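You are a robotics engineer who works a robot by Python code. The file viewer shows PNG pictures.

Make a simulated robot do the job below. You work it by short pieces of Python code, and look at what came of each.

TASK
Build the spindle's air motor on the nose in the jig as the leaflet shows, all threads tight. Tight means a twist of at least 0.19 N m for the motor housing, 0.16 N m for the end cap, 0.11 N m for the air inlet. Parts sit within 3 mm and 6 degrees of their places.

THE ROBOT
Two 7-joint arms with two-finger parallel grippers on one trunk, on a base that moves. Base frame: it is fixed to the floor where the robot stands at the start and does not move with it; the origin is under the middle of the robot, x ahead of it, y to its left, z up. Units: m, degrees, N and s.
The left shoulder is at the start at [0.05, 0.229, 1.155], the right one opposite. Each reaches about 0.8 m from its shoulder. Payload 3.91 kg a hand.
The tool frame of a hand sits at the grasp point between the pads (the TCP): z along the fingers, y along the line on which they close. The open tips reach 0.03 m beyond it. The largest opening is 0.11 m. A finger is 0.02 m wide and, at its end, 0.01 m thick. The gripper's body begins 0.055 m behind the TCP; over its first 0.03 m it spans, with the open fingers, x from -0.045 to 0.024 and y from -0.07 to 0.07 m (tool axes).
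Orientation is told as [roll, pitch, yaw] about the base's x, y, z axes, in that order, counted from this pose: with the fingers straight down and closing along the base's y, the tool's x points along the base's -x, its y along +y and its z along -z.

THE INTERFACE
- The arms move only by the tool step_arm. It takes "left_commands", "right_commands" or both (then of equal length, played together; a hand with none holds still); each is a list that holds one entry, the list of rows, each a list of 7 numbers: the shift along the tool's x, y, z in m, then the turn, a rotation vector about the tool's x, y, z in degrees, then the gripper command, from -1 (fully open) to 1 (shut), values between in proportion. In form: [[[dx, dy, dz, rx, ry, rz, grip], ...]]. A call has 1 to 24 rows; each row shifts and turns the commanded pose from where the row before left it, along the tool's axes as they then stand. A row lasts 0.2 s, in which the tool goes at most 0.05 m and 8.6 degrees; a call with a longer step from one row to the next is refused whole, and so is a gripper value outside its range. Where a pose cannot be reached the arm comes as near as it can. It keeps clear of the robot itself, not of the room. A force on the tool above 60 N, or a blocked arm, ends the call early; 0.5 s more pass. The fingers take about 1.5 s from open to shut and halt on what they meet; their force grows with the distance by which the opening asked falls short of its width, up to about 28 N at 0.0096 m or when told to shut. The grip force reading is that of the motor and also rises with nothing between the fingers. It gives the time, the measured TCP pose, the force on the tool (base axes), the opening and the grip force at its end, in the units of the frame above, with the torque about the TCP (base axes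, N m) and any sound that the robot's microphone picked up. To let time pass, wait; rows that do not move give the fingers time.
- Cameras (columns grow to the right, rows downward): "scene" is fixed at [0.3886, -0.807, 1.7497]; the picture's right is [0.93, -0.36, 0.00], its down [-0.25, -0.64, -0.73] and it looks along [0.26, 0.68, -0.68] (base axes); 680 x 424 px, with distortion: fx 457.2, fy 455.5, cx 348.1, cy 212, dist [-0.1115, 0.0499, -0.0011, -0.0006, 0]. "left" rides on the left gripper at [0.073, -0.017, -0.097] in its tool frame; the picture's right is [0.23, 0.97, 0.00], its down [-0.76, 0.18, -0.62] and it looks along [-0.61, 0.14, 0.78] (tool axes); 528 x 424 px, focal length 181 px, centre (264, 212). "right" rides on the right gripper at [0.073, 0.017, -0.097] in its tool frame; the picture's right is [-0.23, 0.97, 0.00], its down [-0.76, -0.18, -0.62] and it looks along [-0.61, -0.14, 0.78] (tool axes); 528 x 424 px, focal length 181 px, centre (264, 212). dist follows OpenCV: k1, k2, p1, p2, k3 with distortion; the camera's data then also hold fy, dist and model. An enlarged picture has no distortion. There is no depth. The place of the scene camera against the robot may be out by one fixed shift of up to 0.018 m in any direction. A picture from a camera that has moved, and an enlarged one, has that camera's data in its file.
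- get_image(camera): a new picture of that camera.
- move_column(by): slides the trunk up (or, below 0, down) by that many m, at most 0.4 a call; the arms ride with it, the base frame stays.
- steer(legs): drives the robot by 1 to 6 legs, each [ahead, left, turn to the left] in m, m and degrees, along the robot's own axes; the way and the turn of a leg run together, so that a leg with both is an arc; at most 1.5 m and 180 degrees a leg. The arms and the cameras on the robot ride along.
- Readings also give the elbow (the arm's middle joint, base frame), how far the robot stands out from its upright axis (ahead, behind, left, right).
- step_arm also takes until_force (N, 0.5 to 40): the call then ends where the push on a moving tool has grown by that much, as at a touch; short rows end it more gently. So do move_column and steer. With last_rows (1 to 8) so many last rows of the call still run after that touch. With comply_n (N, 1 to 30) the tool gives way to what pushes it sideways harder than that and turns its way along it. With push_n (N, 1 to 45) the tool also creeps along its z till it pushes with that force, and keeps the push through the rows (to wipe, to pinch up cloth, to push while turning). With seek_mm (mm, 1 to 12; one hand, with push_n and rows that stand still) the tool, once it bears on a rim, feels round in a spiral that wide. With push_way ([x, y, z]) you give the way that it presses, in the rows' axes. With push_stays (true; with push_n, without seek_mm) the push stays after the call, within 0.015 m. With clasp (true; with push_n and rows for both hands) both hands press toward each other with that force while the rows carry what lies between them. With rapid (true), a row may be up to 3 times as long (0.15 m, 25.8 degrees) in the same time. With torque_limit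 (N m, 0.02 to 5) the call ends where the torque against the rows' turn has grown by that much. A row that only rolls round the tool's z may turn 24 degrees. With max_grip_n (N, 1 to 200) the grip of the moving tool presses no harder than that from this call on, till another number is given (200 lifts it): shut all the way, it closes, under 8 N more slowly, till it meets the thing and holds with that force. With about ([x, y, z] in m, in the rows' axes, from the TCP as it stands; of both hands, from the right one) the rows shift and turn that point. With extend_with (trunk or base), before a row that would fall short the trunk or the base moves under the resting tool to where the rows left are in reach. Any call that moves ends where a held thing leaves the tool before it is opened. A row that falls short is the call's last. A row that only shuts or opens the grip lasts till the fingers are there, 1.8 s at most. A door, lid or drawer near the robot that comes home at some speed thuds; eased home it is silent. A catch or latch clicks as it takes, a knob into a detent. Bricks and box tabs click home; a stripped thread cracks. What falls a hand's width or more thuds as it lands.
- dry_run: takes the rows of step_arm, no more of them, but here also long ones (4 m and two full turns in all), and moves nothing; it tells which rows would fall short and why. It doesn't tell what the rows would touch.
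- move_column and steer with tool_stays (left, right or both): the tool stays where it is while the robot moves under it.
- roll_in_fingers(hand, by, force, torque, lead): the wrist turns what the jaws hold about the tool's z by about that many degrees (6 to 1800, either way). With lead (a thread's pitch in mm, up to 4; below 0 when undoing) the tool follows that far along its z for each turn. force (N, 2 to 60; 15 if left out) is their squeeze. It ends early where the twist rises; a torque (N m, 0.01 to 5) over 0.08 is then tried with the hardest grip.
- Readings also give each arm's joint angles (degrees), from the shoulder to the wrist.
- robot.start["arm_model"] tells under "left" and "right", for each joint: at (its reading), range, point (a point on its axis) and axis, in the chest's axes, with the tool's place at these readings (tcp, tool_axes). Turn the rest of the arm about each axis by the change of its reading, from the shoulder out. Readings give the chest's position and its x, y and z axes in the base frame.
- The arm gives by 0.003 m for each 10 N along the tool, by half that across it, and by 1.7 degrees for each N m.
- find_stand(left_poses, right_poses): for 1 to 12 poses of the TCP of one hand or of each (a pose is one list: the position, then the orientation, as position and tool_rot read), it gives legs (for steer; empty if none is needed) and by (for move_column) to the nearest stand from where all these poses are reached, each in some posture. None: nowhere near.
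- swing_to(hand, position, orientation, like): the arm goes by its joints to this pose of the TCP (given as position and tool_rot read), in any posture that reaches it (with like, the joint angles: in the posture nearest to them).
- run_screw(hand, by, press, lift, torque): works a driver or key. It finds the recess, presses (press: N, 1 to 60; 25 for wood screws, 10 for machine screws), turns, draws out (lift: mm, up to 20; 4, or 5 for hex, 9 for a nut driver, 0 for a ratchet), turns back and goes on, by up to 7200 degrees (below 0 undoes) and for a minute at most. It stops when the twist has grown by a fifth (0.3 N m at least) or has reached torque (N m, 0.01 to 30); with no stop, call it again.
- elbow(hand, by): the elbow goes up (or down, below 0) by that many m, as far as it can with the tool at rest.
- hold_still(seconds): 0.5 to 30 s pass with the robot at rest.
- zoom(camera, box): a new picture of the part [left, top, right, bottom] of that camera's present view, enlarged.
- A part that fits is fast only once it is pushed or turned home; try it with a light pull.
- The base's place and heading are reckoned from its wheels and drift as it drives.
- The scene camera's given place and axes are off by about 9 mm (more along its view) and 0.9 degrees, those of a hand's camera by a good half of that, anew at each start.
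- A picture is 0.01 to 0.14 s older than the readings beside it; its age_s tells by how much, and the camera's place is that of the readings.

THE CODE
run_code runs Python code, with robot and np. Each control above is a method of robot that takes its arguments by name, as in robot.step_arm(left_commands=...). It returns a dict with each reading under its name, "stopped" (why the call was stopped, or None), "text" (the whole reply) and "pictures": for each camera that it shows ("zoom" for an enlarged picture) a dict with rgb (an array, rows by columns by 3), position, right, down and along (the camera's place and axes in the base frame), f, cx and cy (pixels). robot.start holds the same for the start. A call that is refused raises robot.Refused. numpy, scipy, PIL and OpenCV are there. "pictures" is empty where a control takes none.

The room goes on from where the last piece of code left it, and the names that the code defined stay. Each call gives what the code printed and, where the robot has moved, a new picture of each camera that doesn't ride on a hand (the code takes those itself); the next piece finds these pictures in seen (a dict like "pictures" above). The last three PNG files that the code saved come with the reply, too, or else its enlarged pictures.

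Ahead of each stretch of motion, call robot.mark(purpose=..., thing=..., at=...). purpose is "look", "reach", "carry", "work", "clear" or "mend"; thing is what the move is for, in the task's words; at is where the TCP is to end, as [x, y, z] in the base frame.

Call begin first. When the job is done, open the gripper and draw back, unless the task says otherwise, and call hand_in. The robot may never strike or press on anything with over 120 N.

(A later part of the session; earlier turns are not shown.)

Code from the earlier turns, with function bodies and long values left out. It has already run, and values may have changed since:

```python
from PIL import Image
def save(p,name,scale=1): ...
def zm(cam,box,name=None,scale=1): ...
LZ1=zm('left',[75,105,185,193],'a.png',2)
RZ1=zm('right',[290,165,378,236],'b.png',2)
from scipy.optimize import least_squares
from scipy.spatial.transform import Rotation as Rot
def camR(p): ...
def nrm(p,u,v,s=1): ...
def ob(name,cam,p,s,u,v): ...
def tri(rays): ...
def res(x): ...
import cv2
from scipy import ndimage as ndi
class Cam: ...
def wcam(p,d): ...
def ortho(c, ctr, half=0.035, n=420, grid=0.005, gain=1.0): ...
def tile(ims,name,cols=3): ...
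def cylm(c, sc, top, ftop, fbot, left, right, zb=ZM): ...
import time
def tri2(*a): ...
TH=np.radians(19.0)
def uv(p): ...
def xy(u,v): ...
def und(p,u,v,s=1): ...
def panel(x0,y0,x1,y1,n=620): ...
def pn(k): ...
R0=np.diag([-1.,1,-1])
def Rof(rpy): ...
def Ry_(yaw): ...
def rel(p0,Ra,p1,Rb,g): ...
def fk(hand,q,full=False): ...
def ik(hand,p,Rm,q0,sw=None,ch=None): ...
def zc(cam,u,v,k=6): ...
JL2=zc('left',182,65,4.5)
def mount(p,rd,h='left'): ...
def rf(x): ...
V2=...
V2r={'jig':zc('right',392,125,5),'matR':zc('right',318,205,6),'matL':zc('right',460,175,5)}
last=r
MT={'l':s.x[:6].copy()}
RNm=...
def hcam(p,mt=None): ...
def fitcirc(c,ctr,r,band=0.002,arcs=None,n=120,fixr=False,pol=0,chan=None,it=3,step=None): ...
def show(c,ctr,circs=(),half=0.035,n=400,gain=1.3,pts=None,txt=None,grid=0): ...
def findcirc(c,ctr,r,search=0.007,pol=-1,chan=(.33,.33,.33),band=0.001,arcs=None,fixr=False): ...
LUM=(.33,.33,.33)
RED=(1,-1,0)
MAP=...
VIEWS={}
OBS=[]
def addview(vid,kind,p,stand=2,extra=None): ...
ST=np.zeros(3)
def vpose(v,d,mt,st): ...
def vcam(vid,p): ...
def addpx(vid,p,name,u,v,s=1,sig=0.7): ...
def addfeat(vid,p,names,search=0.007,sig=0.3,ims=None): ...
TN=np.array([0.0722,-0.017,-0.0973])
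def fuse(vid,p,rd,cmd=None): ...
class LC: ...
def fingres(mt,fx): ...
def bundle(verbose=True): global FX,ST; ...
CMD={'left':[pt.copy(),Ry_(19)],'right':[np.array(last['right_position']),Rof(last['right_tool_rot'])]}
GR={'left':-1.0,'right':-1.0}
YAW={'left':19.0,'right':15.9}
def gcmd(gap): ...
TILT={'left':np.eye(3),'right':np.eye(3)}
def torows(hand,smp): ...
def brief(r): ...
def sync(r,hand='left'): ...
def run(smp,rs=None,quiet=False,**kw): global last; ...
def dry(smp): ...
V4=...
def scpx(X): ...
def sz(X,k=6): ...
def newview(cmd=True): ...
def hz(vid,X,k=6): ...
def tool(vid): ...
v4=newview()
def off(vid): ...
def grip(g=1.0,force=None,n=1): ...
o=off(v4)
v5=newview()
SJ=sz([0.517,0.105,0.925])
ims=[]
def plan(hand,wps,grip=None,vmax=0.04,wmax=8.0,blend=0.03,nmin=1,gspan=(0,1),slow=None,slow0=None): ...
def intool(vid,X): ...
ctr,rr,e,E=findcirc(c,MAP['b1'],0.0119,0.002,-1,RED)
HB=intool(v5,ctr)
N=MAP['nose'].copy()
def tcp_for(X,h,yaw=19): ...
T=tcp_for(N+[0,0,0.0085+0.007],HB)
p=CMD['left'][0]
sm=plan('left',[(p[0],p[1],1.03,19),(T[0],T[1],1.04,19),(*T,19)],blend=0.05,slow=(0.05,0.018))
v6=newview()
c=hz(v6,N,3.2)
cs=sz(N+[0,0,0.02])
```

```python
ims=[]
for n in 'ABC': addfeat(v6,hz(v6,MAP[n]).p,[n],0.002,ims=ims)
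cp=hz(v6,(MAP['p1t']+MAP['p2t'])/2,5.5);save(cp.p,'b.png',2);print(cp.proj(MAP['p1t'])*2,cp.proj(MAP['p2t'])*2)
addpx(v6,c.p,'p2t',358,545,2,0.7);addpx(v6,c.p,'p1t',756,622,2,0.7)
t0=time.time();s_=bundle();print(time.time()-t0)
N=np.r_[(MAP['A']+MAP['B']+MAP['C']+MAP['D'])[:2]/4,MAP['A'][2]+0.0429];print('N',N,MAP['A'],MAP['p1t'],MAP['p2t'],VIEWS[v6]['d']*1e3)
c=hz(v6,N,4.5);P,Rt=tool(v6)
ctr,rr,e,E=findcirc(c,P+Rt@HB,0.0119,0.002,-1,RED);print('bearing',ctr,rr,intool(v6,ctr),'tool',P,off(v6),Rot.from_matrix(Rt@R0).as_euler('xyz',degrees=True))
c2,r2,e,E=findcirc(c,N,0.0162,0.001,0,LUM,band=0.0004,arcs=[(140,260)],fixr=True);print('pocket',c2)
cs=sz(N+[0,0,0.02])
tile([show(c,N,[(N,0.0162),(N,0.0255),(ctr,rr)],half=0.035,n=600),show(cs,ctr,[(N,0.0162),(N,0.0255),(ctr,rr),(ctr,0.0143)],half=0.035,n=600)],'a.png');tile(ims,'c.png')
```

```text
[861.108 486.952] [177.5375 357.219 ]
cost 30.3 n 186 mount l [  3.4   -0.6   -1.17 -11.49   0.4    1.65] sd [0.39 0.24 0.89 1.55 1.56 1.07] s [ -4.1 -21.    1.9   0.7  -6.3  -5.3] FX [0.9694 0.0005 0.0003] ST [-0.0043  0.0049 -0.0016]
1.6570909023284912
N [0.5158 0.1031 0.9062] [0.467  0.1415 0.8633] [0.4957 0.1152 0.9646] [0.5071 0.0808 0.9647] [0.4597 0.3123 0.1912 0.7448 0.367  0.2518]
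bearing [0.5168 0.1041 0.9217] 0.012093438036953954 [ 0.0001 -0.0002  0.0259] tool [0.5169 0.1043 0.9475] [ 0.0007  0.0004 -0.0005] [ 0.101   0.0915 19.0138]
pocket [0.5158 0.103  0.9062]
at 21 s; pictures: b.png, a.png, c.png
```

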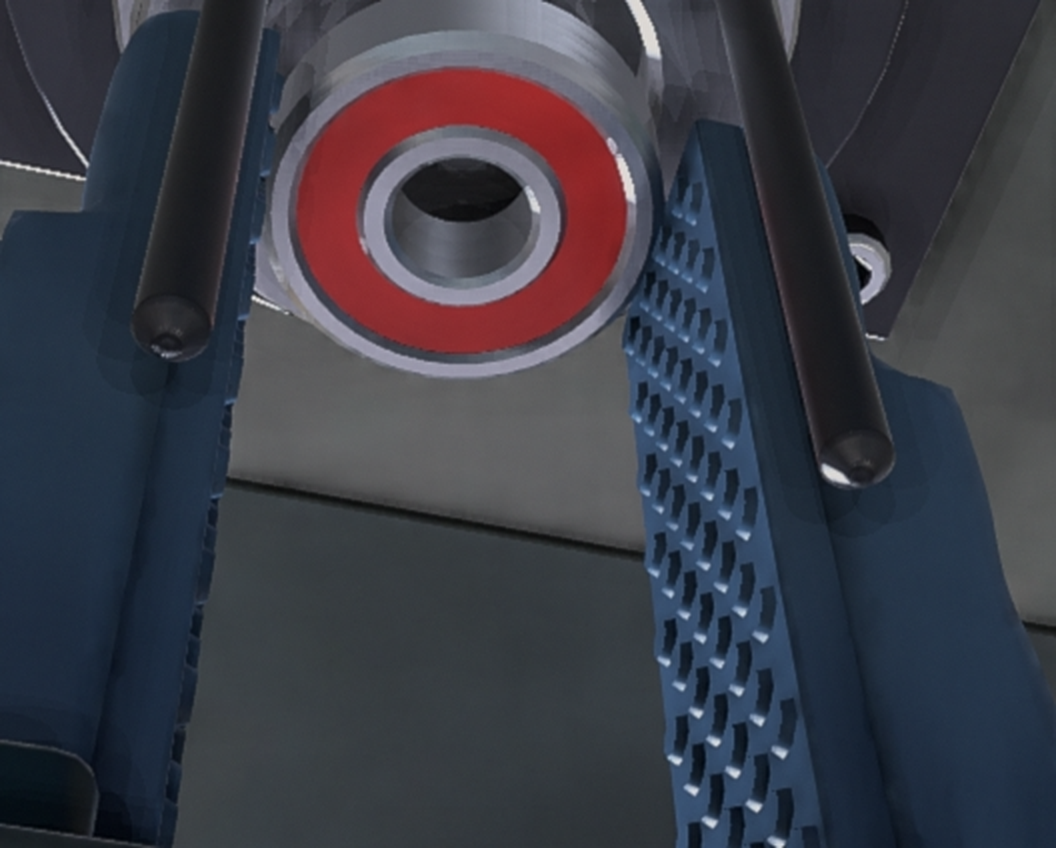

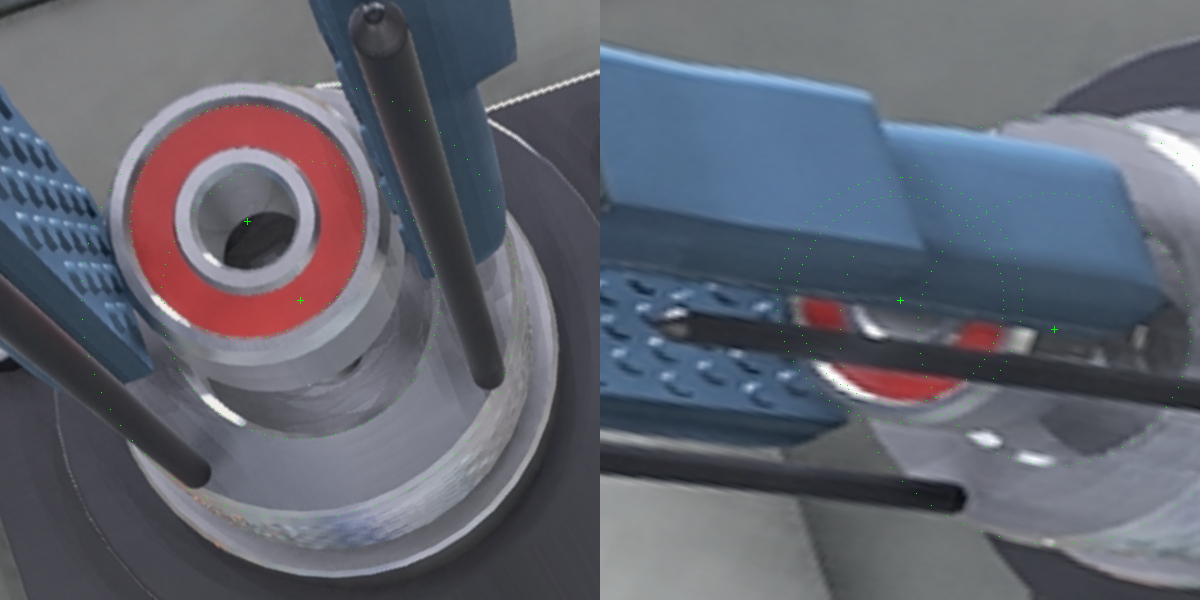

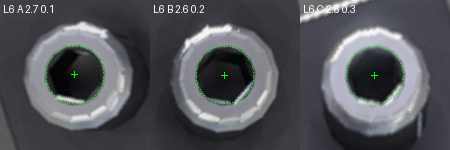

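```python
def joint(items,ctr,r,fixr=False,fixz=False):
    # items: (cam, edge points on some plane) ; solves x,y,z,r
    rays=[(c,(E-c.t)) for c,E in items]
    def f(x):
        x=x*1e-3;z=ctr[2] if fixz else x[2];rr=r if fixr else x[3];o=[]
        for c,D in rays:
            X=c.t+D*((z-c.t[2])/D[:,2])[:,None];px=np.linalg.norm(np.array(ctr)-c.t)/c.f
            o.append((np.linalg.norm(X[:,:2]-x[:2],axis=1)-rr)/np.hypot(px*0.4,0.00005))
        return np.r_[np.concatenate(o),(x[2]-ctr[2])/0.01,(x[3]-r)/0.01]
    s=least_squares(f,np.r_[ctr,r]*1e3,loss='cauchy');return s.x[:3]*1e-3,s.x[3]*1e-3
cb,rb,e,E1=fitcirc(c,ctr,0.012,0.0006,pol=-1,chan=RED)
_,_,e,E2=fitcirc(cs,ctr,0.012,0.0008,pol=-1,chan=RED,arcs=[(92,100),(145,215),(256,278)],n=180,fixr=True)
X,rr=joint([(c,E1),(cs,E2)],ctr,0.012);print(X,rr,X-N)
```

```text
[0.5175 0.1045 0.9205] 0.012207706475174272 [0.0017 0.0014 0.0143]
at 21 s; pictures: none, as the robot has not moved
```

```python
p=CMD['left'][0]+[-0.0012,-0.0011,0]
r=run(plan('left',[(p[0],p[1],p[2]-0.002,19),(p[0],p[1],p[2]-0.0103,19)],vmax=0.003,blend=0.001)+[(p-[0,0,0.0103],19,1.0)]*2,until_force=5)
v7=newview(not r['stopped']);c=hz(v7,N,4.5);save(c.p,'a.png',1.6);print(tool(v7)[0],CMD['left'][0])
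```

```text
time_s 22.7 | position [0.5145, 0.1026, 0.9386] | tool_rot [0.1, 0.1, 19.0] | ft_force [-2.4, -1.1, 1.7] | mean force [-1.05, -0.64, 2.04] | ft_torque [-0.02, 0.07, 0.01] | finger_gap 0.0291 | gripper_force 11.0 | joint angles [77.0, 54.9, -81.3, 123.4, 82.9, -92.5, 70.7]
   >> left joints allow a turn about the tool's z of: [240.0, -100.0]
[0.5148 0.1029 0.938 ] [0.515  0.1028 0.9378]
at 23 s; pictures: scene, a.png
```

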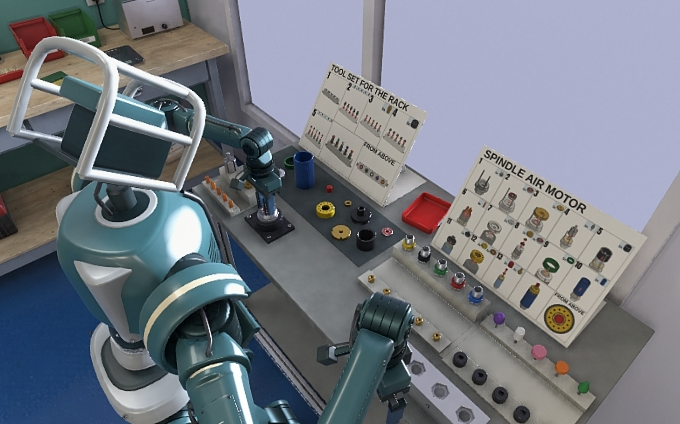

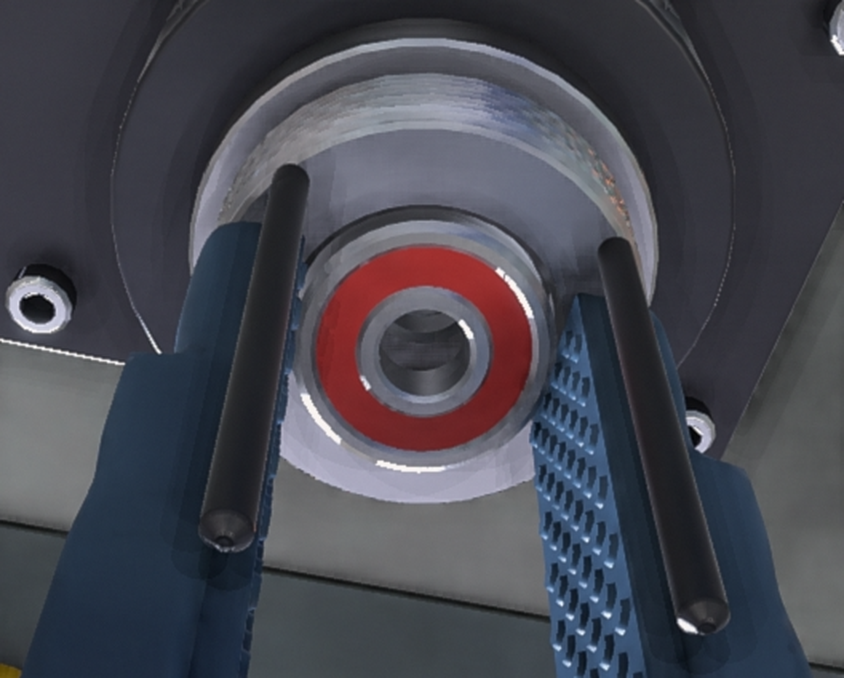

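```python
def pnp(vid,names,extra=(),search=0.002,verbose=True):
    for n in names: addfeat(vid,hz(vid,MAP[n]).p,[n],search)
    for e in extra: addpx(vid,*e)
    ob_=[o for o in OBS if o[1]==vid];V=VIEWS[vid]
    def f(x):
        x=x*1e-3;Rm,t=vpose(V,x,MT['l'],ST);o=[]
        for n,_,q,sg in ob_:
            Y=(MAP[n]-t)@Rm;o+=list((Y[:2]/Y[2]-q)/sg)
        return np.r_[o,x[:3]/0.0007,x[3:]/0.0015]
    s=least_squares(f,np.zeros(6),loss='soft_l1',f_scale=2);V['d']=s.x*1e-3
    if verbose: print(vid,'d',s.x.round(2),'res',s.fun[:-6].round(1))
def circ3(items,ctr,r,fixr=True):
    rays=[(c,(E-c.t)) for c,E in items]
    def f(x):
        C=x[:3]*1e-3;n=np.array([x[3]*1e-2,x[4]*1e-2,1]);n/=np.linalg.norm(n);o=[];rr=r if fixr else x[5]*1e-3
        for c,D in rays:
            X=c.t+D*(((C-c.t)@n)/(D@n))[:,None];px=np.linalg.norm(C-c.t)/c.f
            o.append((np.linalg.norm(X-C,axis=1)-rr)/np.hypot(px*0.4,0.00005))
        return np.r_[np.concatenate(o),(x[5]-r*1e3)/3,(x[:3]-np.array(ctr)*1e3)/5]
    s=least_squares(f,np.r_[np.array(ctr)*1e3,0,0,r*1e3],loss='cauchy');return s.x[:3]*1e-3,np.degrees(np.arctan(s.x[3:5]*1e-2)),s.x[5],s.cost
pnp(v7,'AC');P,Rt=tool(v7);print(P,off(v7))
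c=hz(v7,N,6);_,_,e,E1=fitcirc(c,P+Rt@HB,0.0125,0.002,pol=-1,chan=RED,it=1)
print(circ3([(c,E1)],P+Rt@HB,0.0121),N)
cs=sz(N+[0,0,0.01]);save(c.p,'a.png',1.8);Image.fromarray(cs.img.astype(np.uint8)).crop((240,130,440,300)).resize((1000,850),Image.LANCZOS).save('b.png')
```

```text
L7 d [ 0.53  0.12 -0.21  0.13 -0.24 -0.3 ] res [-0.1  0.1  0.1 -0.1]
[0.5153 0.103  0.9378] [ 0.0003  0.0002 -0.    ]
(array([0.515 , 0.1027, 0.9114]), array([-10.375 ,  -4.1622]), np.float64(12.1), np.float64(6.109430067429507)) [0.5158 0.1031 0.9062]
at 23 s; pictures: a.png, b.png
```

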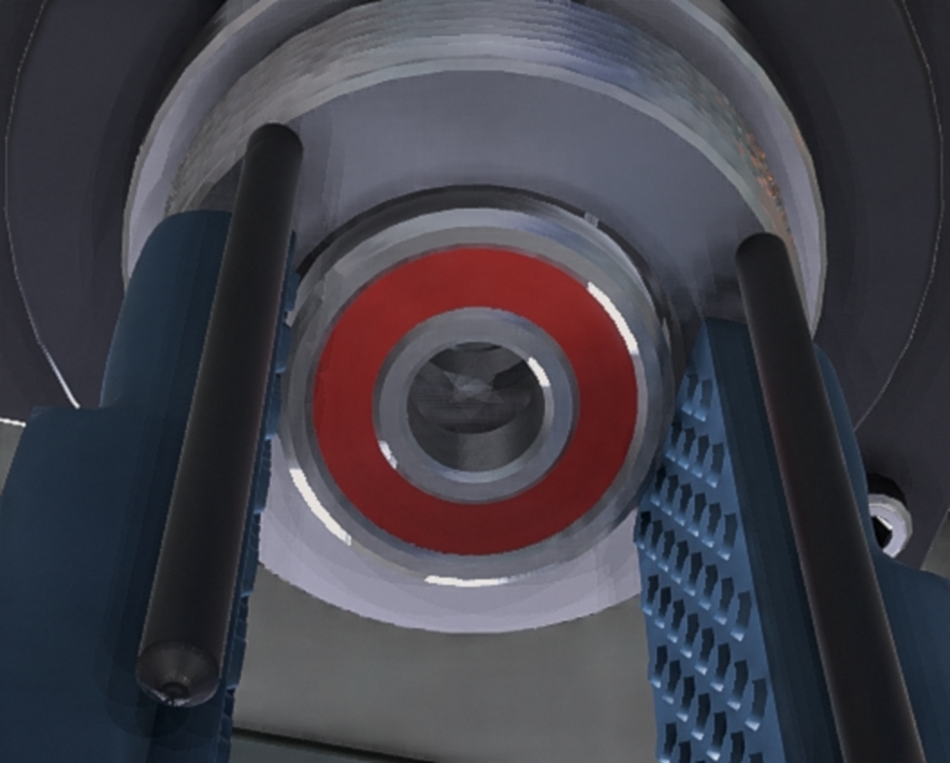

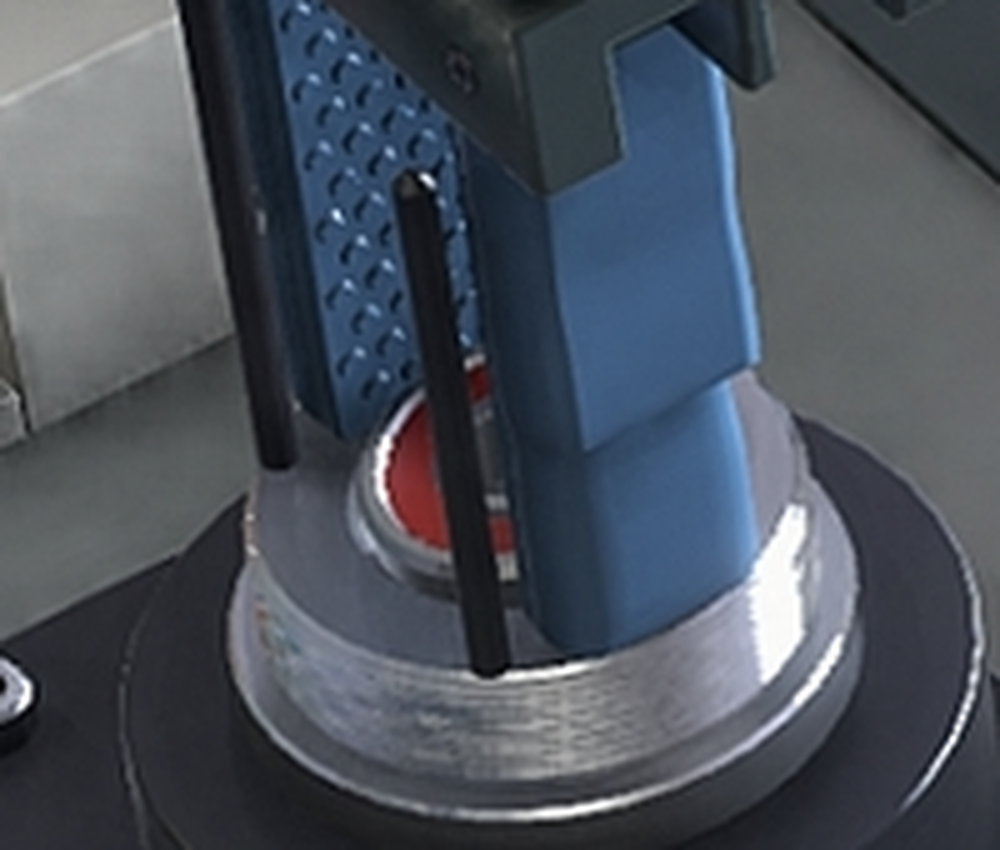

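```python
robot.mark(purpose='work',thing='front bearing',at=[float(N[0]),float(N[1]),0.9365])
p=CMD['left'][0].copy()
run([(p,19,gcmd(0.035))]*2+[(p+[0.0002,0,0.004],19,gcmd(0.035)),(p+[0.0005,0.0001,0.010],19,gcmd(0.035))])
v8=newview();pnp(v8,'AC');c=hz(v8,N,6)
ctr,rr,e,E1=findcirc(c,N+[0,0,0.001],0.012,0.004,-1,RED,band=0.0015);_,_,e,E1=fitcirc(c,ctr,rr,0.0015,pol=-1,chan=RED,it=1)
print(circ3([(c,E1)],ctr,0.0121),N);save(c.p,'a.png',1.5)
```

```text
time_s 24.1 | position [0.5139, 0.1029, 0.9484] | tool_rot [0.1, 0.1, 19.0] | ft_force [0.2, 0.3, -0.5] | ft_torque [-0.01, 0.03, -0.02] | finger_gap 0.0351 | gripper_force 0.0 | joint angles [80.6, 55.0, -82.6, 123.5, 85.4, -92.7, 71.0]
   >> left joints allow a turn about the tool's z of: [240.0, -100.0]
L8 d [ 1.15 -0.04 -0.67  0.02 -0.35 -0.81] res [-0.2  0.3  0.1 -0.3]
(array([0.5156, 0.1032, 0.9054]), array([-1.0937, -0.3452]), np.float64(12.1), np.float64(131.4636631029148)) [0.5158 0.1031 0.9062]
at 24 s; pictures: scene, a.png
```

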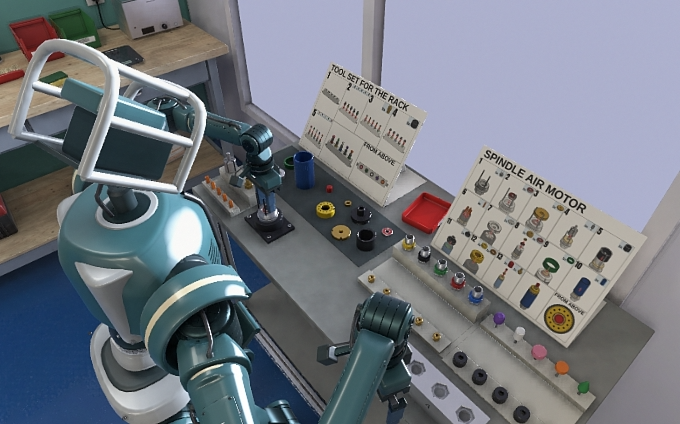

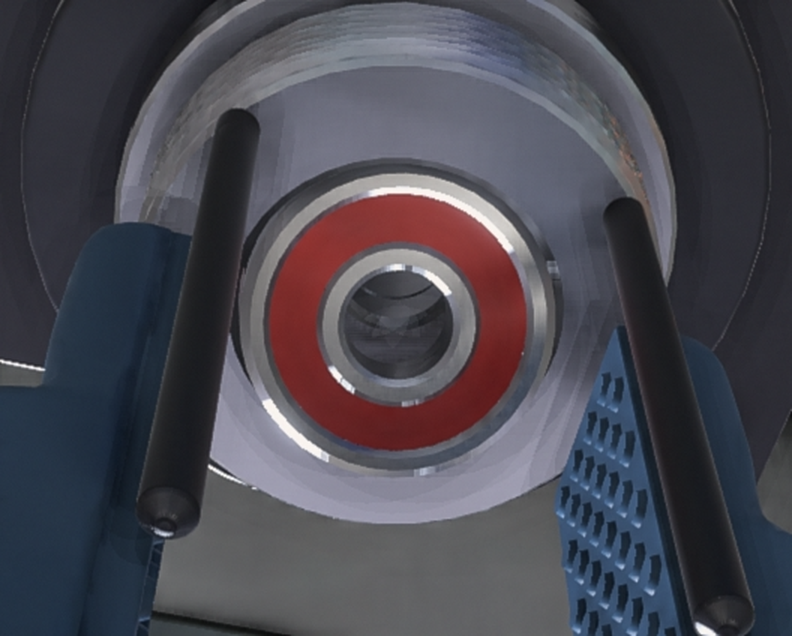

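```python
def redring(c,X):
    I=c.img;m=((I[...,0]-I[...,1])/(I[...,0]+I[...,1]+10)>0.3).astype(np.uint8)
    cs_,_=cv2.findContours(m,cv2.RETR_EXTERNAL,cv2.CHAIN_APPROX_NONE);q=c.proj(X)
    k=max(cs_,key=lambda k:cv2.contourArea(k)/(1+np.linalg.norm(k[:,0].mean(0)-q)/50))[:,0].astype(float)+0.5
    k=k+0.5*(k-k.mean(0))/np.linalg.norm(k-k.mean(0),axis=1)[:,None]
    return np.array([c.at(u,v,X[2]) for u,v in k[::3]])
E1=redring(c,N);print(circ3([(c,E1)],N+[0,0,0.003],0.0121),N)
cs=sz(N+[0,0,0.01]);Image.fromarray(cs.img.astype(np.uint8)).crop((240,130,440,300)).resize((800,680),Image.LANCZOS).save('b.png')
```

```text
(array([0.5147, 0.1026, 0.91  ]), array([-14.7689,  -8.1772]), np.float64(12.1), np.float64(37.63092229972986)) [0.5158 0.1031 0.9062]
at 24 s; pictures: b.png
```

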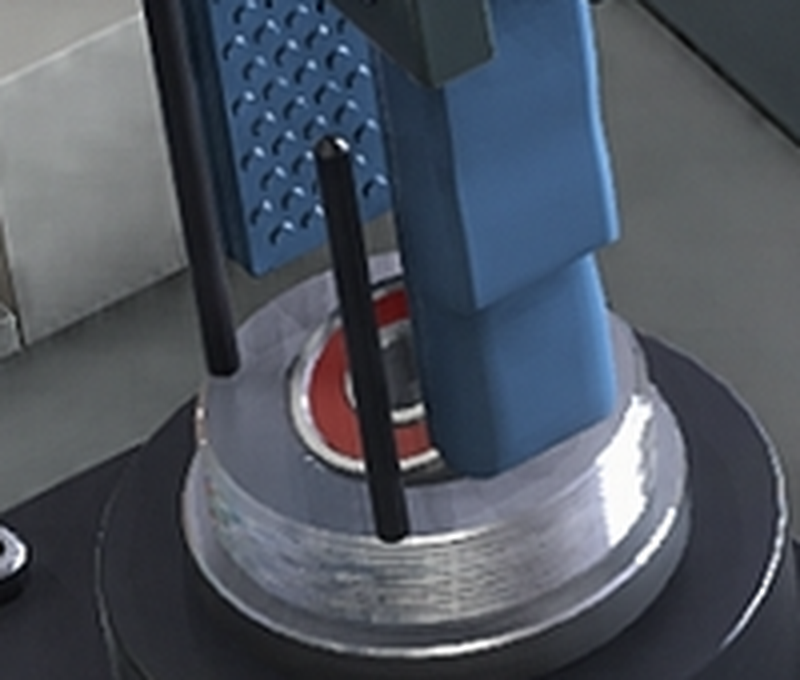

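```python
U=np.array([np.cos(TH),np.sin(TH),0]);Vv=np.array([-np.sin(TH),np.cos(TH),0]);Zz=np.array([0,0,1.])
o=off(v8);print(o)
robot.mark(purpose='mend',thing='front bearing',at=[float(N[0]),float(N[1]),0.9365])
p1=np.r_[N[:2],0.9475]+0.002*U-o
run([(p1,19,gcmd(0.002))]*3,quiet=True)
p2=np.r_[N[:2],N[2]+0.0303-0.003]+0.0035*U-o
r=run(plan('left',[(*p2,19)],vmax=0.0025)+[(p2,19,gcmd(0.002))]*2,until_force=12)
v9=newview(False);pnp(v9,'AC');print(tool(v9)[0],tool(v9)[0][2]-0.0303-N[2]);c=hz(v9,N,6);save(c.p,'a.png',1.5)
```

```text
[ 0.0004 -0.     -0.0006]
time_s 26.9 | position [0.5178, 0.1039, 0.9444] | tool_rot [0.2, -0.1, 19.0] | ft_force [-0.5, -0.7, 0.2] | ft_torque [-0.01, 0.01, -0.01] | finger_gap 0.0 | gripper_force 1.9 | joint angles [80.0, 54.9, -82.8, 123.1, 84.4, -92.4, 70.7]
   >> left joints allow a turn about the tool's z of: [240.0, -100.0]
   >> stopped in row 6 (left hand): the force on the tool changed by as much as was asked; the commanded pose now lies on the row's line, as far along as the tool got
L9 d [ 0.41  0.27 -0.45  0.23 -0.08 -0.24] res [-0.1  0.1  0.1 -0.1]
[0.5185 0.1044 0.9433] 0.006818366500525586
at 27 s; pictures: scene, a.png
```

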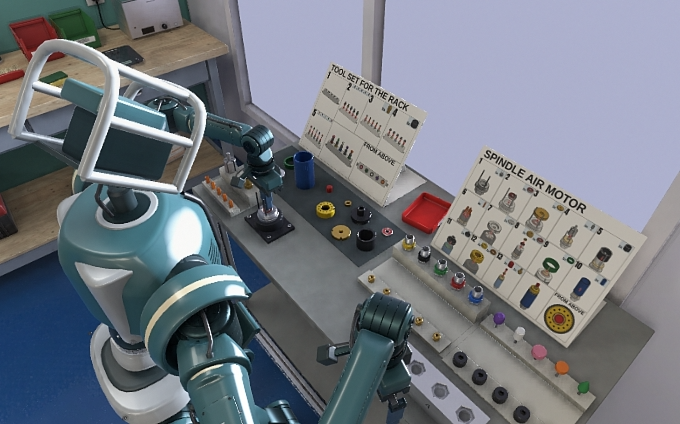

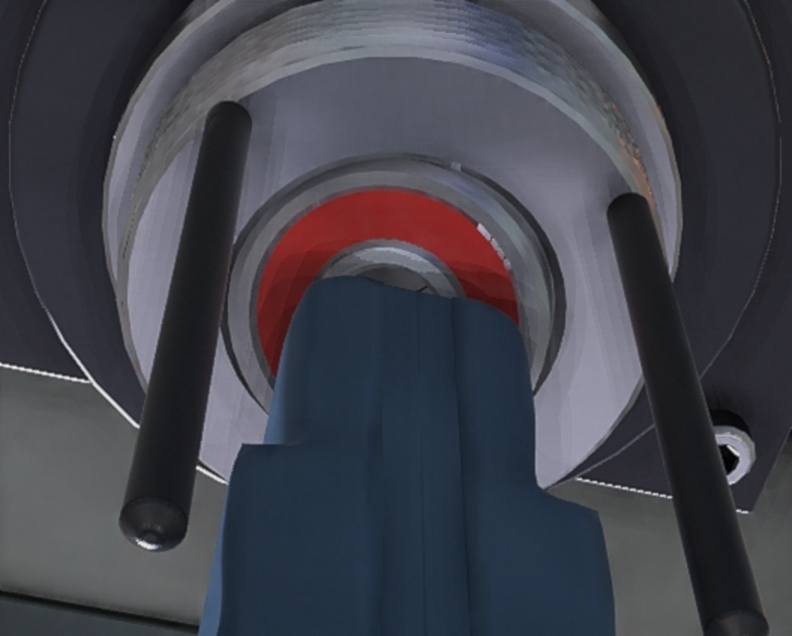

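```python
c8=vcam(v8,c.p) if False else None
I=c.img;m=((I[...,0]-I[...,1])/(I[...,0]+I[...,1]+10)>0.3).astype(np.uint8)
ctr,rr,e,E=fitcirc(c,N+[-0.001,-0.0005,0.003],0.012,0.002,pol=-1,chan=RED,arcs=[(120,275)],it=2);print(ctr,rr,e)
print(circ3([(c,E)],N+[0,0,0.003],0.0121))
cs=sz(N+[0,0,0.01]);Image.fromarray(cs.img.astype(np.uint8)).crop((270,150,420,280)).resize((900,780),Image.LANCZOS).save('b.png')
```

```text
[0.5141 0.1007 0.9092] 0.011399428504990131 0.28446792701445395
(array([0.5152, 0.1016, 0.9098]), array([ -7.4189, -13.1674]), np.float64(12.1), np.float64(2.261768407963286))
at 27 s; pictures: b.png
```

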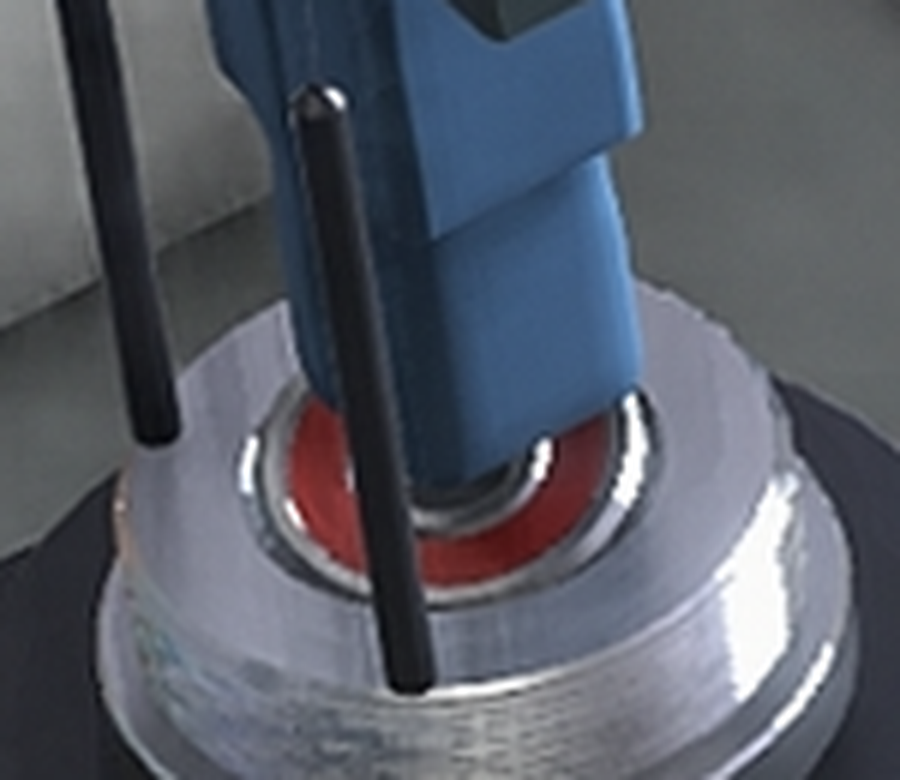

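```python
o=off(v9);Hd=np.array([np.cos(np.radians(60)),np.sin(np.radians(60)),0]);g0=gcmd(0.002)
p=CMD['left'][0].copy();p1=np.r_[N[:2],0]+0.004*Hd-o;p1[2]=p[2]+0.001
run([(p+[0,0,0.0012],19,g0),(p1,19,g0)],quiet=True)
sm=[(p1,19,g0)]*3+[(p1+Hd*0.0005*k,19,g0) for k in range(1,8)]+[(p1+Hd*0.0035,19,g0)]*2
r=run(sm,push_n=8,push_stays=True)
v10=newview(False);pnp(v10,'AC');P=tool(v10)[0];print(P,P[2]-0.0303-N[2]);c=hz(v10,N,6);save(c.p,'a.png',1.3)
cs=sz(N+[0,0,0.01]);Image.fromarray(cs.img.astype(np.uint8)).crop((270,150,420,280)).resize((750,650),Image.LANCZOS).save('b.png')
```

```text
time_s 30.2 | position [0.5169, 0.1069, 0.9374] | tool_rot [-0.3, 0.3, 18.9] | ft_force [-3.8, -3.5, 8.2] | mean force [-4.75, -3.49, 7.57] | ft_torque [-0.03, 0.13, 0.0] | finger_gap 0.0 | gripper_force 1.4 | joint angles [79.0, 55.3, -82.9, 122.4, 84.1, -91.5, 69.5]
   >> left_still pressing with: 8
   >> left joints allow a turn about the tool's z of: [240.0, -100.0]
L10 d [ 1.01 -0.02 -0.07  0.07 -0.51 -0.62] res [-0.1  0.2 -0.  -0.1]
[0.5182 0.1068 0.9373] 0.0007482345399465462
at 30 s; pictures: scene, a.png, b.png
```

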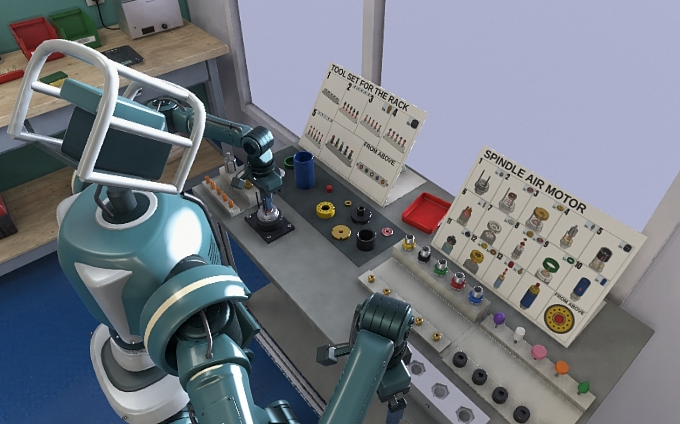

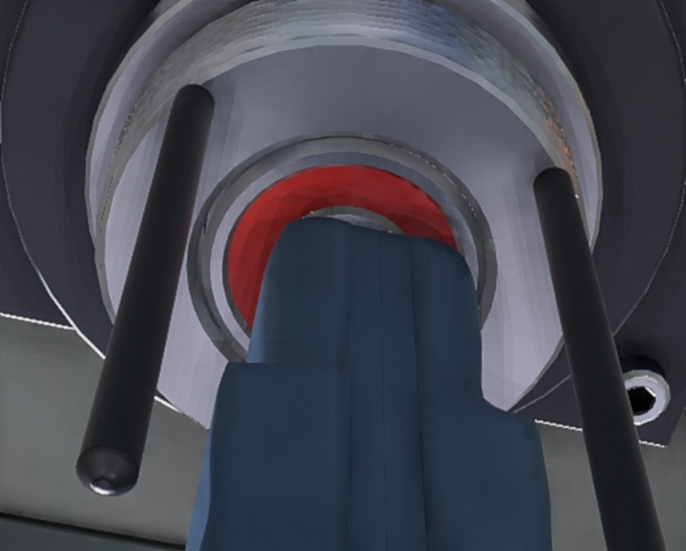

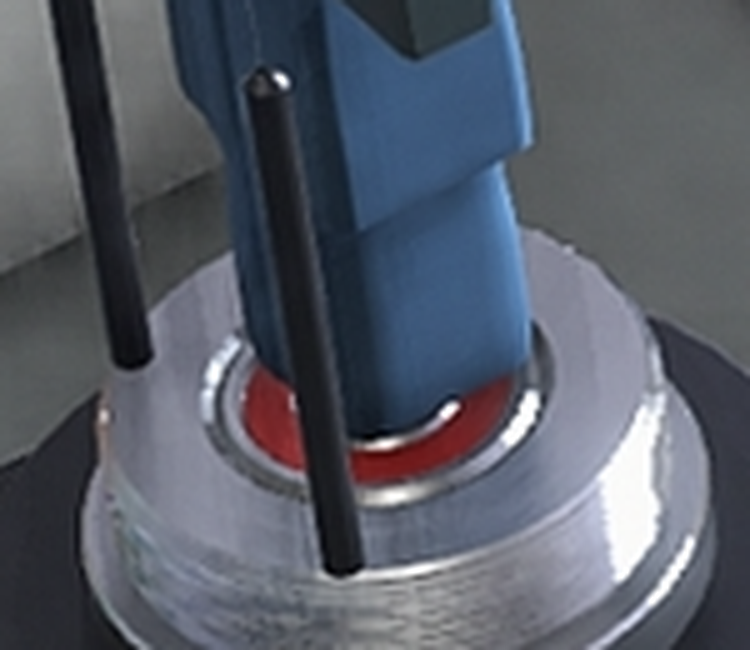

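```python
CMD['left'][1]=Rof([-0.2,0.1,19.0]);YAW['left']=19.0;CMD['left'][0]=tool(v10)[0]+[0.0007,0.0005,-0.0022]
def run(smp,rs=None,quiet=False,**kw):
    global last
    while smp:
        a,smp=smp[:24],smp[24:];y0=YAW['left'];rd0=np.array(last['left_position']);c0=CMD['left'][0].copy()
        r=robot.step_arm(left_commands=[torows('left',a)],**kw);last=r
        CMD['left']=[np.array(a[-1][0]),TILT['left']@Ry_(a[-1][1])];YAW['left']=a[-1][1];GR['left']=a[-1][2]
        if r['stopped'] or 'push_n' in kw or 'comply_n' in kw:
            F=np.array(r.get('left_mean force',[0,0,0]))
            if r['stopped'] or 'comply_n' in kw or 'seek_mm' in kw: CMD['left'][0]=np.array(r['left_position'])-F*[0.00015,0.00015,0.0003]
            else: CMD['left'][0][2]=r['left_position'][2]-F[2]*0.0003
            if r['stopped'] and abs(a[-1][1]-y0)>0.5:
                ys=np.array([y0]+[s[1] for s in a]);y=r['left_tool_rot'][2];m=ys.mean()
                YAW['left']=m+((y-m+180)%360-180);CMD['left'][1]=TILT['left']@Ry_(YAW['left'])
        if not quiet or r['stopped']: brief(r)
        if r['stopped']: break
    return r
def adopt(vid): 
    print('adopt',(off(vid)*1e3).round(2),'rot',Rot.from_matrix(tool(vid)[1]@R0).as_euler('xyz',degrees=True).round(2));CMD['left'][0]=tool(vid)[0].copy()
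tc=LC(V4['b1'],RNm@Rot.from_rotvec(MT['l'][3:]).as_matrix(),TN+MT['l'][:3])
for u,v in [(870,455),(895,520),(920,600),(985,632),(1030,790),(1056,848)]:
    d=tc.R@np.r_[nrm(V4['b1'],u,v,2),1];X=tc.t+d*(0.009-tc.t[0])/d[0];print('thick',round((X[1]-0.0213)*1e3,1),'above tip',round((0.0303-X[2])*1e3,1))
def polar(c,ctr,r0,r1,n=720):
    A=np.radians(np.arange(n)*360/n);rr=np.linspace(r0,r1,8)
    X=np.asarray(ctr)+np.stack([np.cos(A),np.sin(A),0*A],-1)[:,None]*rr[None,:,None]
    return c.samp(c.proj(X)).mean(1)
def notch(c,ctr,guess,r0=0.0215,r1=0.0235,w=11.5):
    I=polar(c,ctr,r0,r1,1440);a=np.arange(1440)/4;out=[]
    G=np.linalg.norm(ndi.gaussian_filter1d(I,2.5,axis=0,order=1,mode='wrap'),axis=1)
    for g_ in guess:
        best=max((np.sqrt(G[int(round((m-ww/2)*4))%1440]*G[int(round((m+ww/2)*4))%1440]),m,ww) for m in np.arange(g_-6,g_+6,0.125) for ww in np.arange(w-3,w+3,0.25))
        out.append((round(float(best[1]),2),float(best[2])))
    return out
for n in('fp','cyl'): pass
cs=sz(MAP['fp']);ctr,rr,e,E=findcirc(cs,MAP['fp'],0.0252,0.002,-1,(1,0,0));print(MAP['fp'],ctr,rr,notch(cs,ctr,[147,248]))
c=vcam('L2',V2['matR']);ctr,rr,e,E=findcirc(c,MAP['fp'],0.0252,0.002,-1,(1,0,0));print(ctr,rr,notch(c,ctr,[147,248]))
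for k in('p1t','p2t'):
    d=MAP[k][:2]-N[:2];print(k,np.linalg.norm(d),np.degrees(np.arctan2(d[1],d[0])),MAP[k][2])
```

```text
thick 9.2 above tip -0.4
thick 9.6 above tip 11.6
thick 9.5 above tip 24.7
thick 14.9 above tip 27.8
thick 13.6 above tip 48.1
thick 14.0 above tip 54.2
[ 0.6898 -0.006   0.8596] [ 0.6897 -0.0061  0.8596] 0.025872673976154444 [(147.12, 11.75), (248.62, 12.0)]
[ 0.6898 -0.0061  0.8596] 0.025935885252843145 [(148.88, 11.5), (250.12, 11.25)]
p1t 0.023443703765099348 149.0291275915235 0.9646443413049505
p2t 0.02387861011442126 -111.31577346001733 0.9646894329886277
at 30 s; pictures: 126_zoom.png
```

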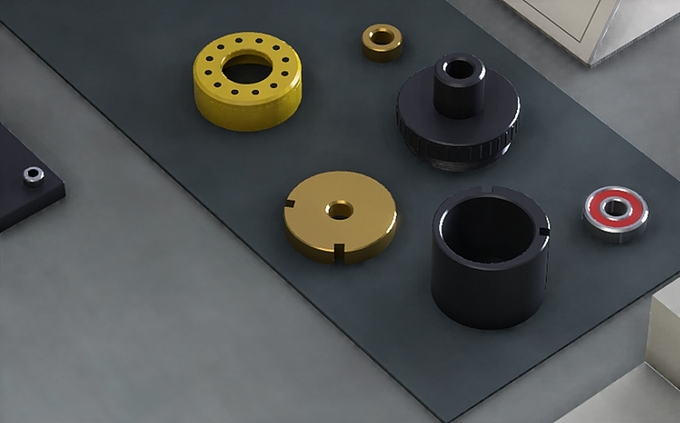

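```python
p=CMD['left'][0].copy();f_=MAP['fp']
sm=plan('left',[(p[0],p[1],1.035,19),(f_[0],f_[1],1.0,19),(f_[0],f_[1],0.915,19)],grip=gcmd(0.059),gspan=(0.3,1),blend=0.04,slow=(0.02,0.02));print(len(sm))
if 'every' in dry(sm):
    robot.mark(purpose='reach',thing='front plate',at=[float(f_[0]),float(f_[1]),0.884])
    run(sm)
    v11=newview(False);ims=[]
    addfeat(v11,hz(v11,MAP['fp'],5).p,['fp'],0.003,ims=ims)
    for n in ('cover','b2','collar'): addfeat(v11,hz(v11,MAP[n],5).p,[n],0.003,ims=ims)
    c=hz(v11,MAP['fp'],2.5);save(c.p,'a.png',1.6);tile(ims,'b.png',4)
    cs=sz(N+[0,0,0.01]);Image.fromarray(cs.img.astype(np.uint8)).crop((270,150,420,280)).resize((600,520),Image.LANCZOS).save('c.png')
```

```text
12
dry: every row is in reach
time_s 33.0 | position [0.6911, -0.0036, 0.9149] | tool_rot [-0.1, 0.0, 19.0] | ft_force [-0.1, 0.0, 0.2] | ft_torque [0.01, 0.02, 0.01] | finger_gap 0.0596 | gripper_force 0.0 | joint angles [81.4, 17.5, -86.3, 78.9, 81.8, -89.4, 64.2]
   >> left joints allow a turn about the tool's z of: [230.0, -110.0]
at 33 s; pictures: scene, a.png, b.png, c.png
```

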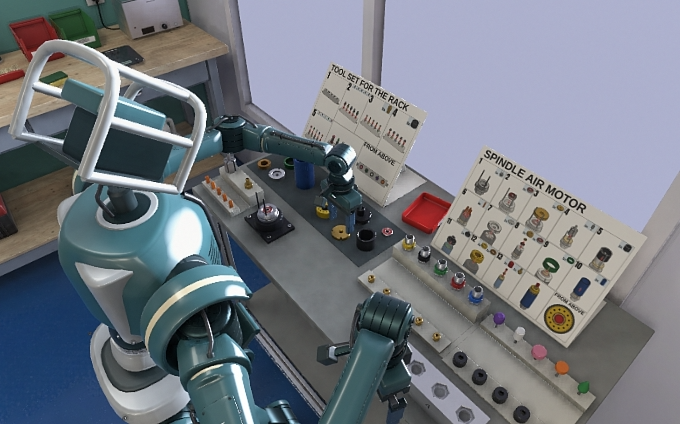

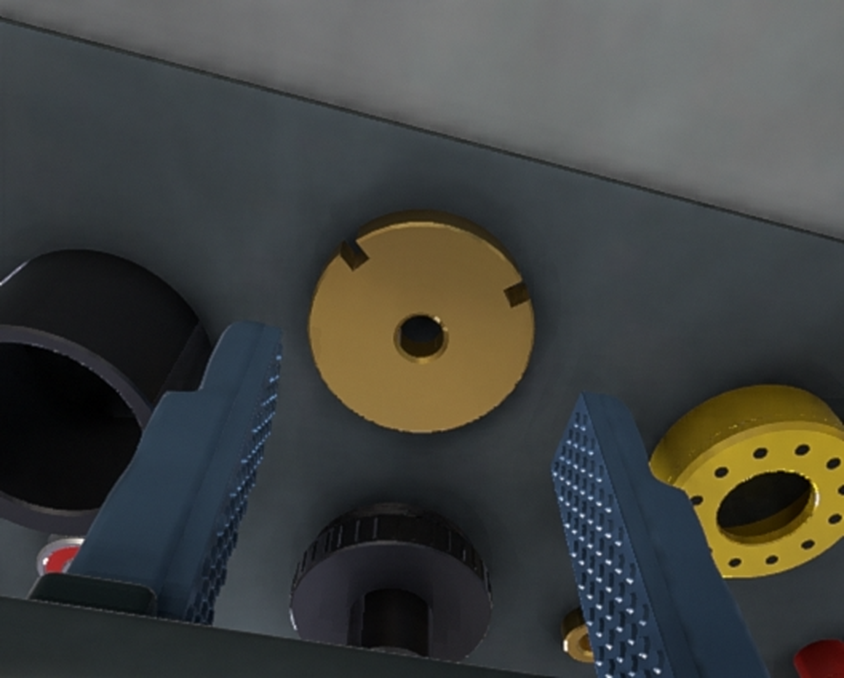

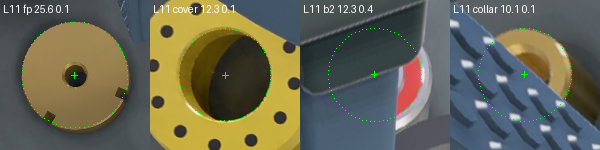

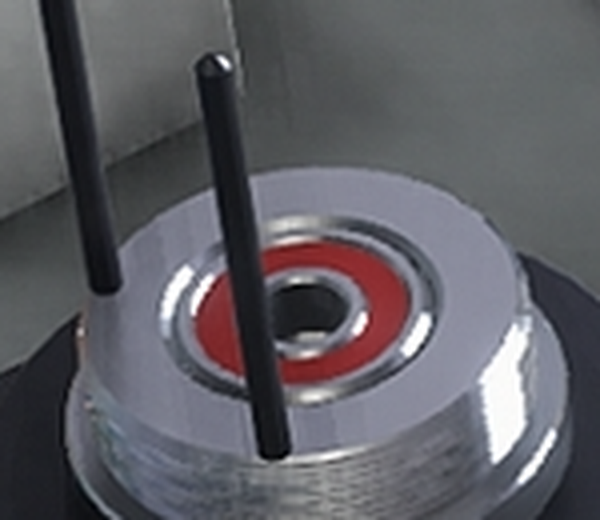

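```python
OBS[:]=[o for o in OBS if not(o[1]==v11 and o[0] in('b2','collar'))]
s_=bundle()
def updN():
    global N
    N=np.r_[(MAP['A']+MAP['B']+MAP['C']+MAP['D'])[:2]/4,np.mean([MAP[k][2] for k in 'ABCD'])+0.0429];print('N',N)
updN();print(MAP['fp'],MAP['b1'],MAP['b2'],MAP['m1'],MAP['m2'])
adopt(v11)
c=hz(v11,MAP['fp'],5);ctr,rr,e,E=findcirc(c,MAP['fp'],0.0256,0.002,-1,(1,0,0));print(ctr,rr,notch(c,ctr,[148,249]))
im=show(c,ctr,[(ctr,rr),(ctr-[0,0,0.008],0.026)],half=0.036,n=700,grid=0.005);im.save('a.png')
```

```text
cost 35.0 n 206 mount l [  3.4   -0.42  -1.14 -11.14  -0.82   2.14] sd [0.39 0.2  0.88 1.49 1.31 0.91] s [ -5.  -20.7   3.2  -0.1  -6.   -6.1] FX [0.9691 0.0005 0.0004] ST [-0.0045  0.005  -0.0013]
N [0.5154 0.103  0.9063]
[ 0.6895 -0.0063  0.8598] [0.6486 0.4091 0.8591] [ 0.809  -0.0495  0.8588] [0.5118 0.3966 0.8496] [0.6831 0.4543 0.8502]
adopt [ 0.63  1.9  -0.3 ] rot [-0.08  0.08 18.92]
[ 0.6891 -0.0066  0.8598] 0.02593495134478399 [(147.62, 12.0), (249.12, 12.0)]
at 33 s; pictures: a.png
```

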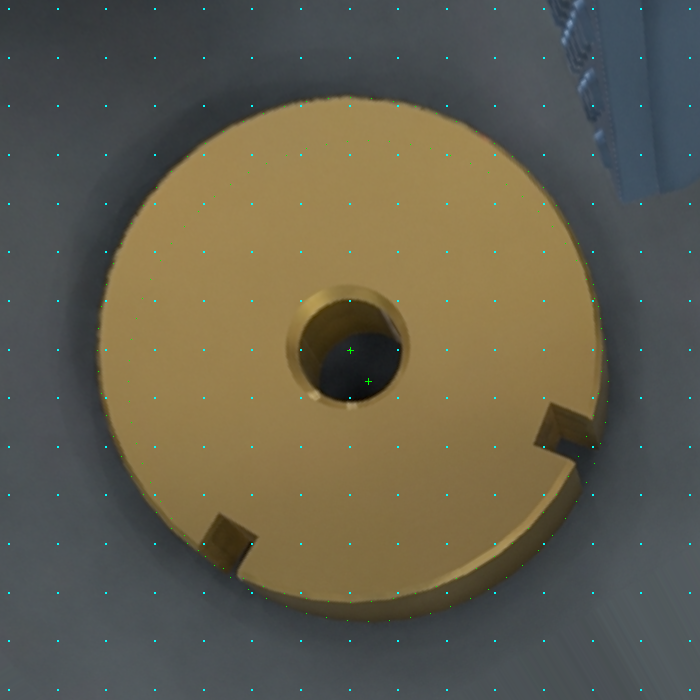

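```python
f_=MAP['fp']
run(plan('left',[(f_[0],f_[1],0.905,19),(f_[0],f_[1],0.883,19)],vmax=0.02),quiet=True)
grip(1.0,200)
v12=newview();c=hz(v12,f_,4.5);P,Rt=tool(v12);print(P,off(v12))
ctr,rr,e,E=findcirc(c,[P[0],P[1],P[2]-(0.883-f_[2])],0.0063,0.002,0,LUM,band=0.0004);HP=intool(v12,ctr);print(HP,rr,notch(c,ctr,[148,249],0.022,0.024))
show(c,ctr,[(ctr,rr),(ctr,0.0252)],half=0.036,n=700,grid=0.005).save('a.png')
```

```text
time_s 35.2 | position [0.6897, -0.0061, 0.883] | tool_rot [-0.1, 0.0, 19.0] | ft_force [-0.2, -0.3, 0.1] | mean force [-0.11, -0.07, 0.09] | ft_torque [-0.01, 0.04, -0.02] | finger_gap 0.051 | gripper_force 27.8 | joint angles [78.3, 17.0, -87.5, 77.9, 79.3, -86.6, 64.0]
   >> left joints allow a turn about the tool's z of: [230.0, -110.0]
[ 0.6896 -0.0061  0.8828] [ 0.0001  0.0002 -0.0002]
[-0.0012  0.0001  0.0232] 0.006255503963376615 [(149.12, 11.75), (248.12, 12.0)]
at 35 s; pictures: scene, a.png
```

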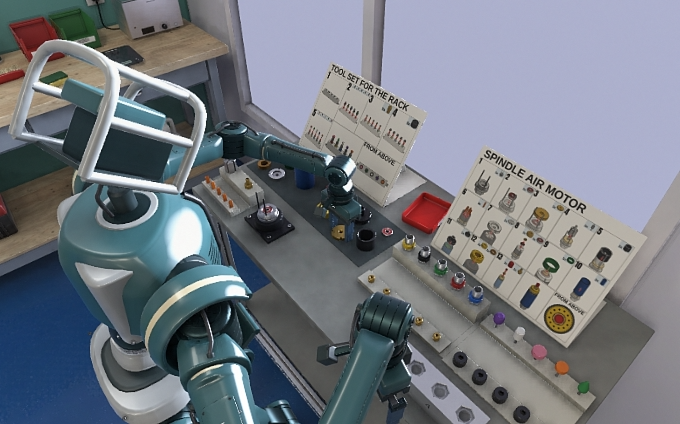

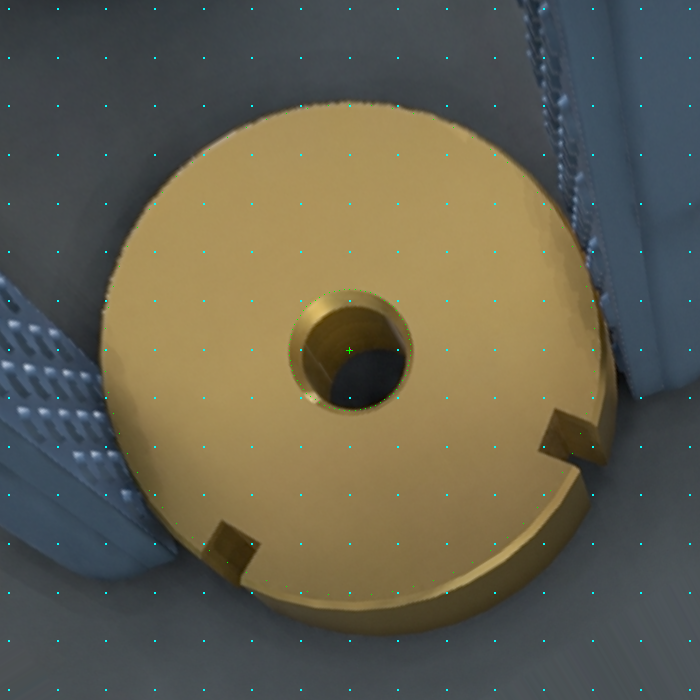

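```python
HP=np.array([-0.0009,0.0001,0.0229])
T=tcp_for(np.r_[N[:2],0.9647+0.003+0.0088],HP,19.2);p=CMD['left'][0]
sm=plan('left',[(p[0],p[1],0.99,19),(T[0],T[1],1.04,19.2),(*T,19.2)],blend=0.04,slow=(0.01,0.012));print(len(sm),T)
robot.mark(purpose='carry',thing='front plate',at=[float(T[0]),float(T[1]),0.938])
run(sm)
v13=newview();c=hz(v13,np.r_[N[:2],0.96],2.5);save(c.p,'a.png',1.8)
cs=sz(np.r_[N[:2],0.965]);Image.fromarray(cs.img.astype(np.uint8)).crop((240,130,440,300)).resize((1000,850),Image.LANCZOS).save('b.png')
```

```text
12 [0.5145 0.1026 0.9994]
time_s 37.9 | position [0.5139, 0.1037, 0.9983] | tool_rot [-0.1, 0.1, 19.0] | ft_force [0.0, -0.2, -0.6] | ft_torque [0.03, -0.02, -0.01] | finger_gap 0.051 | gripper_force 28.1 | joint angles [86.2, 54.8, -78.9, 123.6, 92.7, -97.8, 71.7]
   >> left joints allow a turn about the tool's z of: [240.0, -100.0]
at 38 s; pictures: scene, a.png, b.png
```

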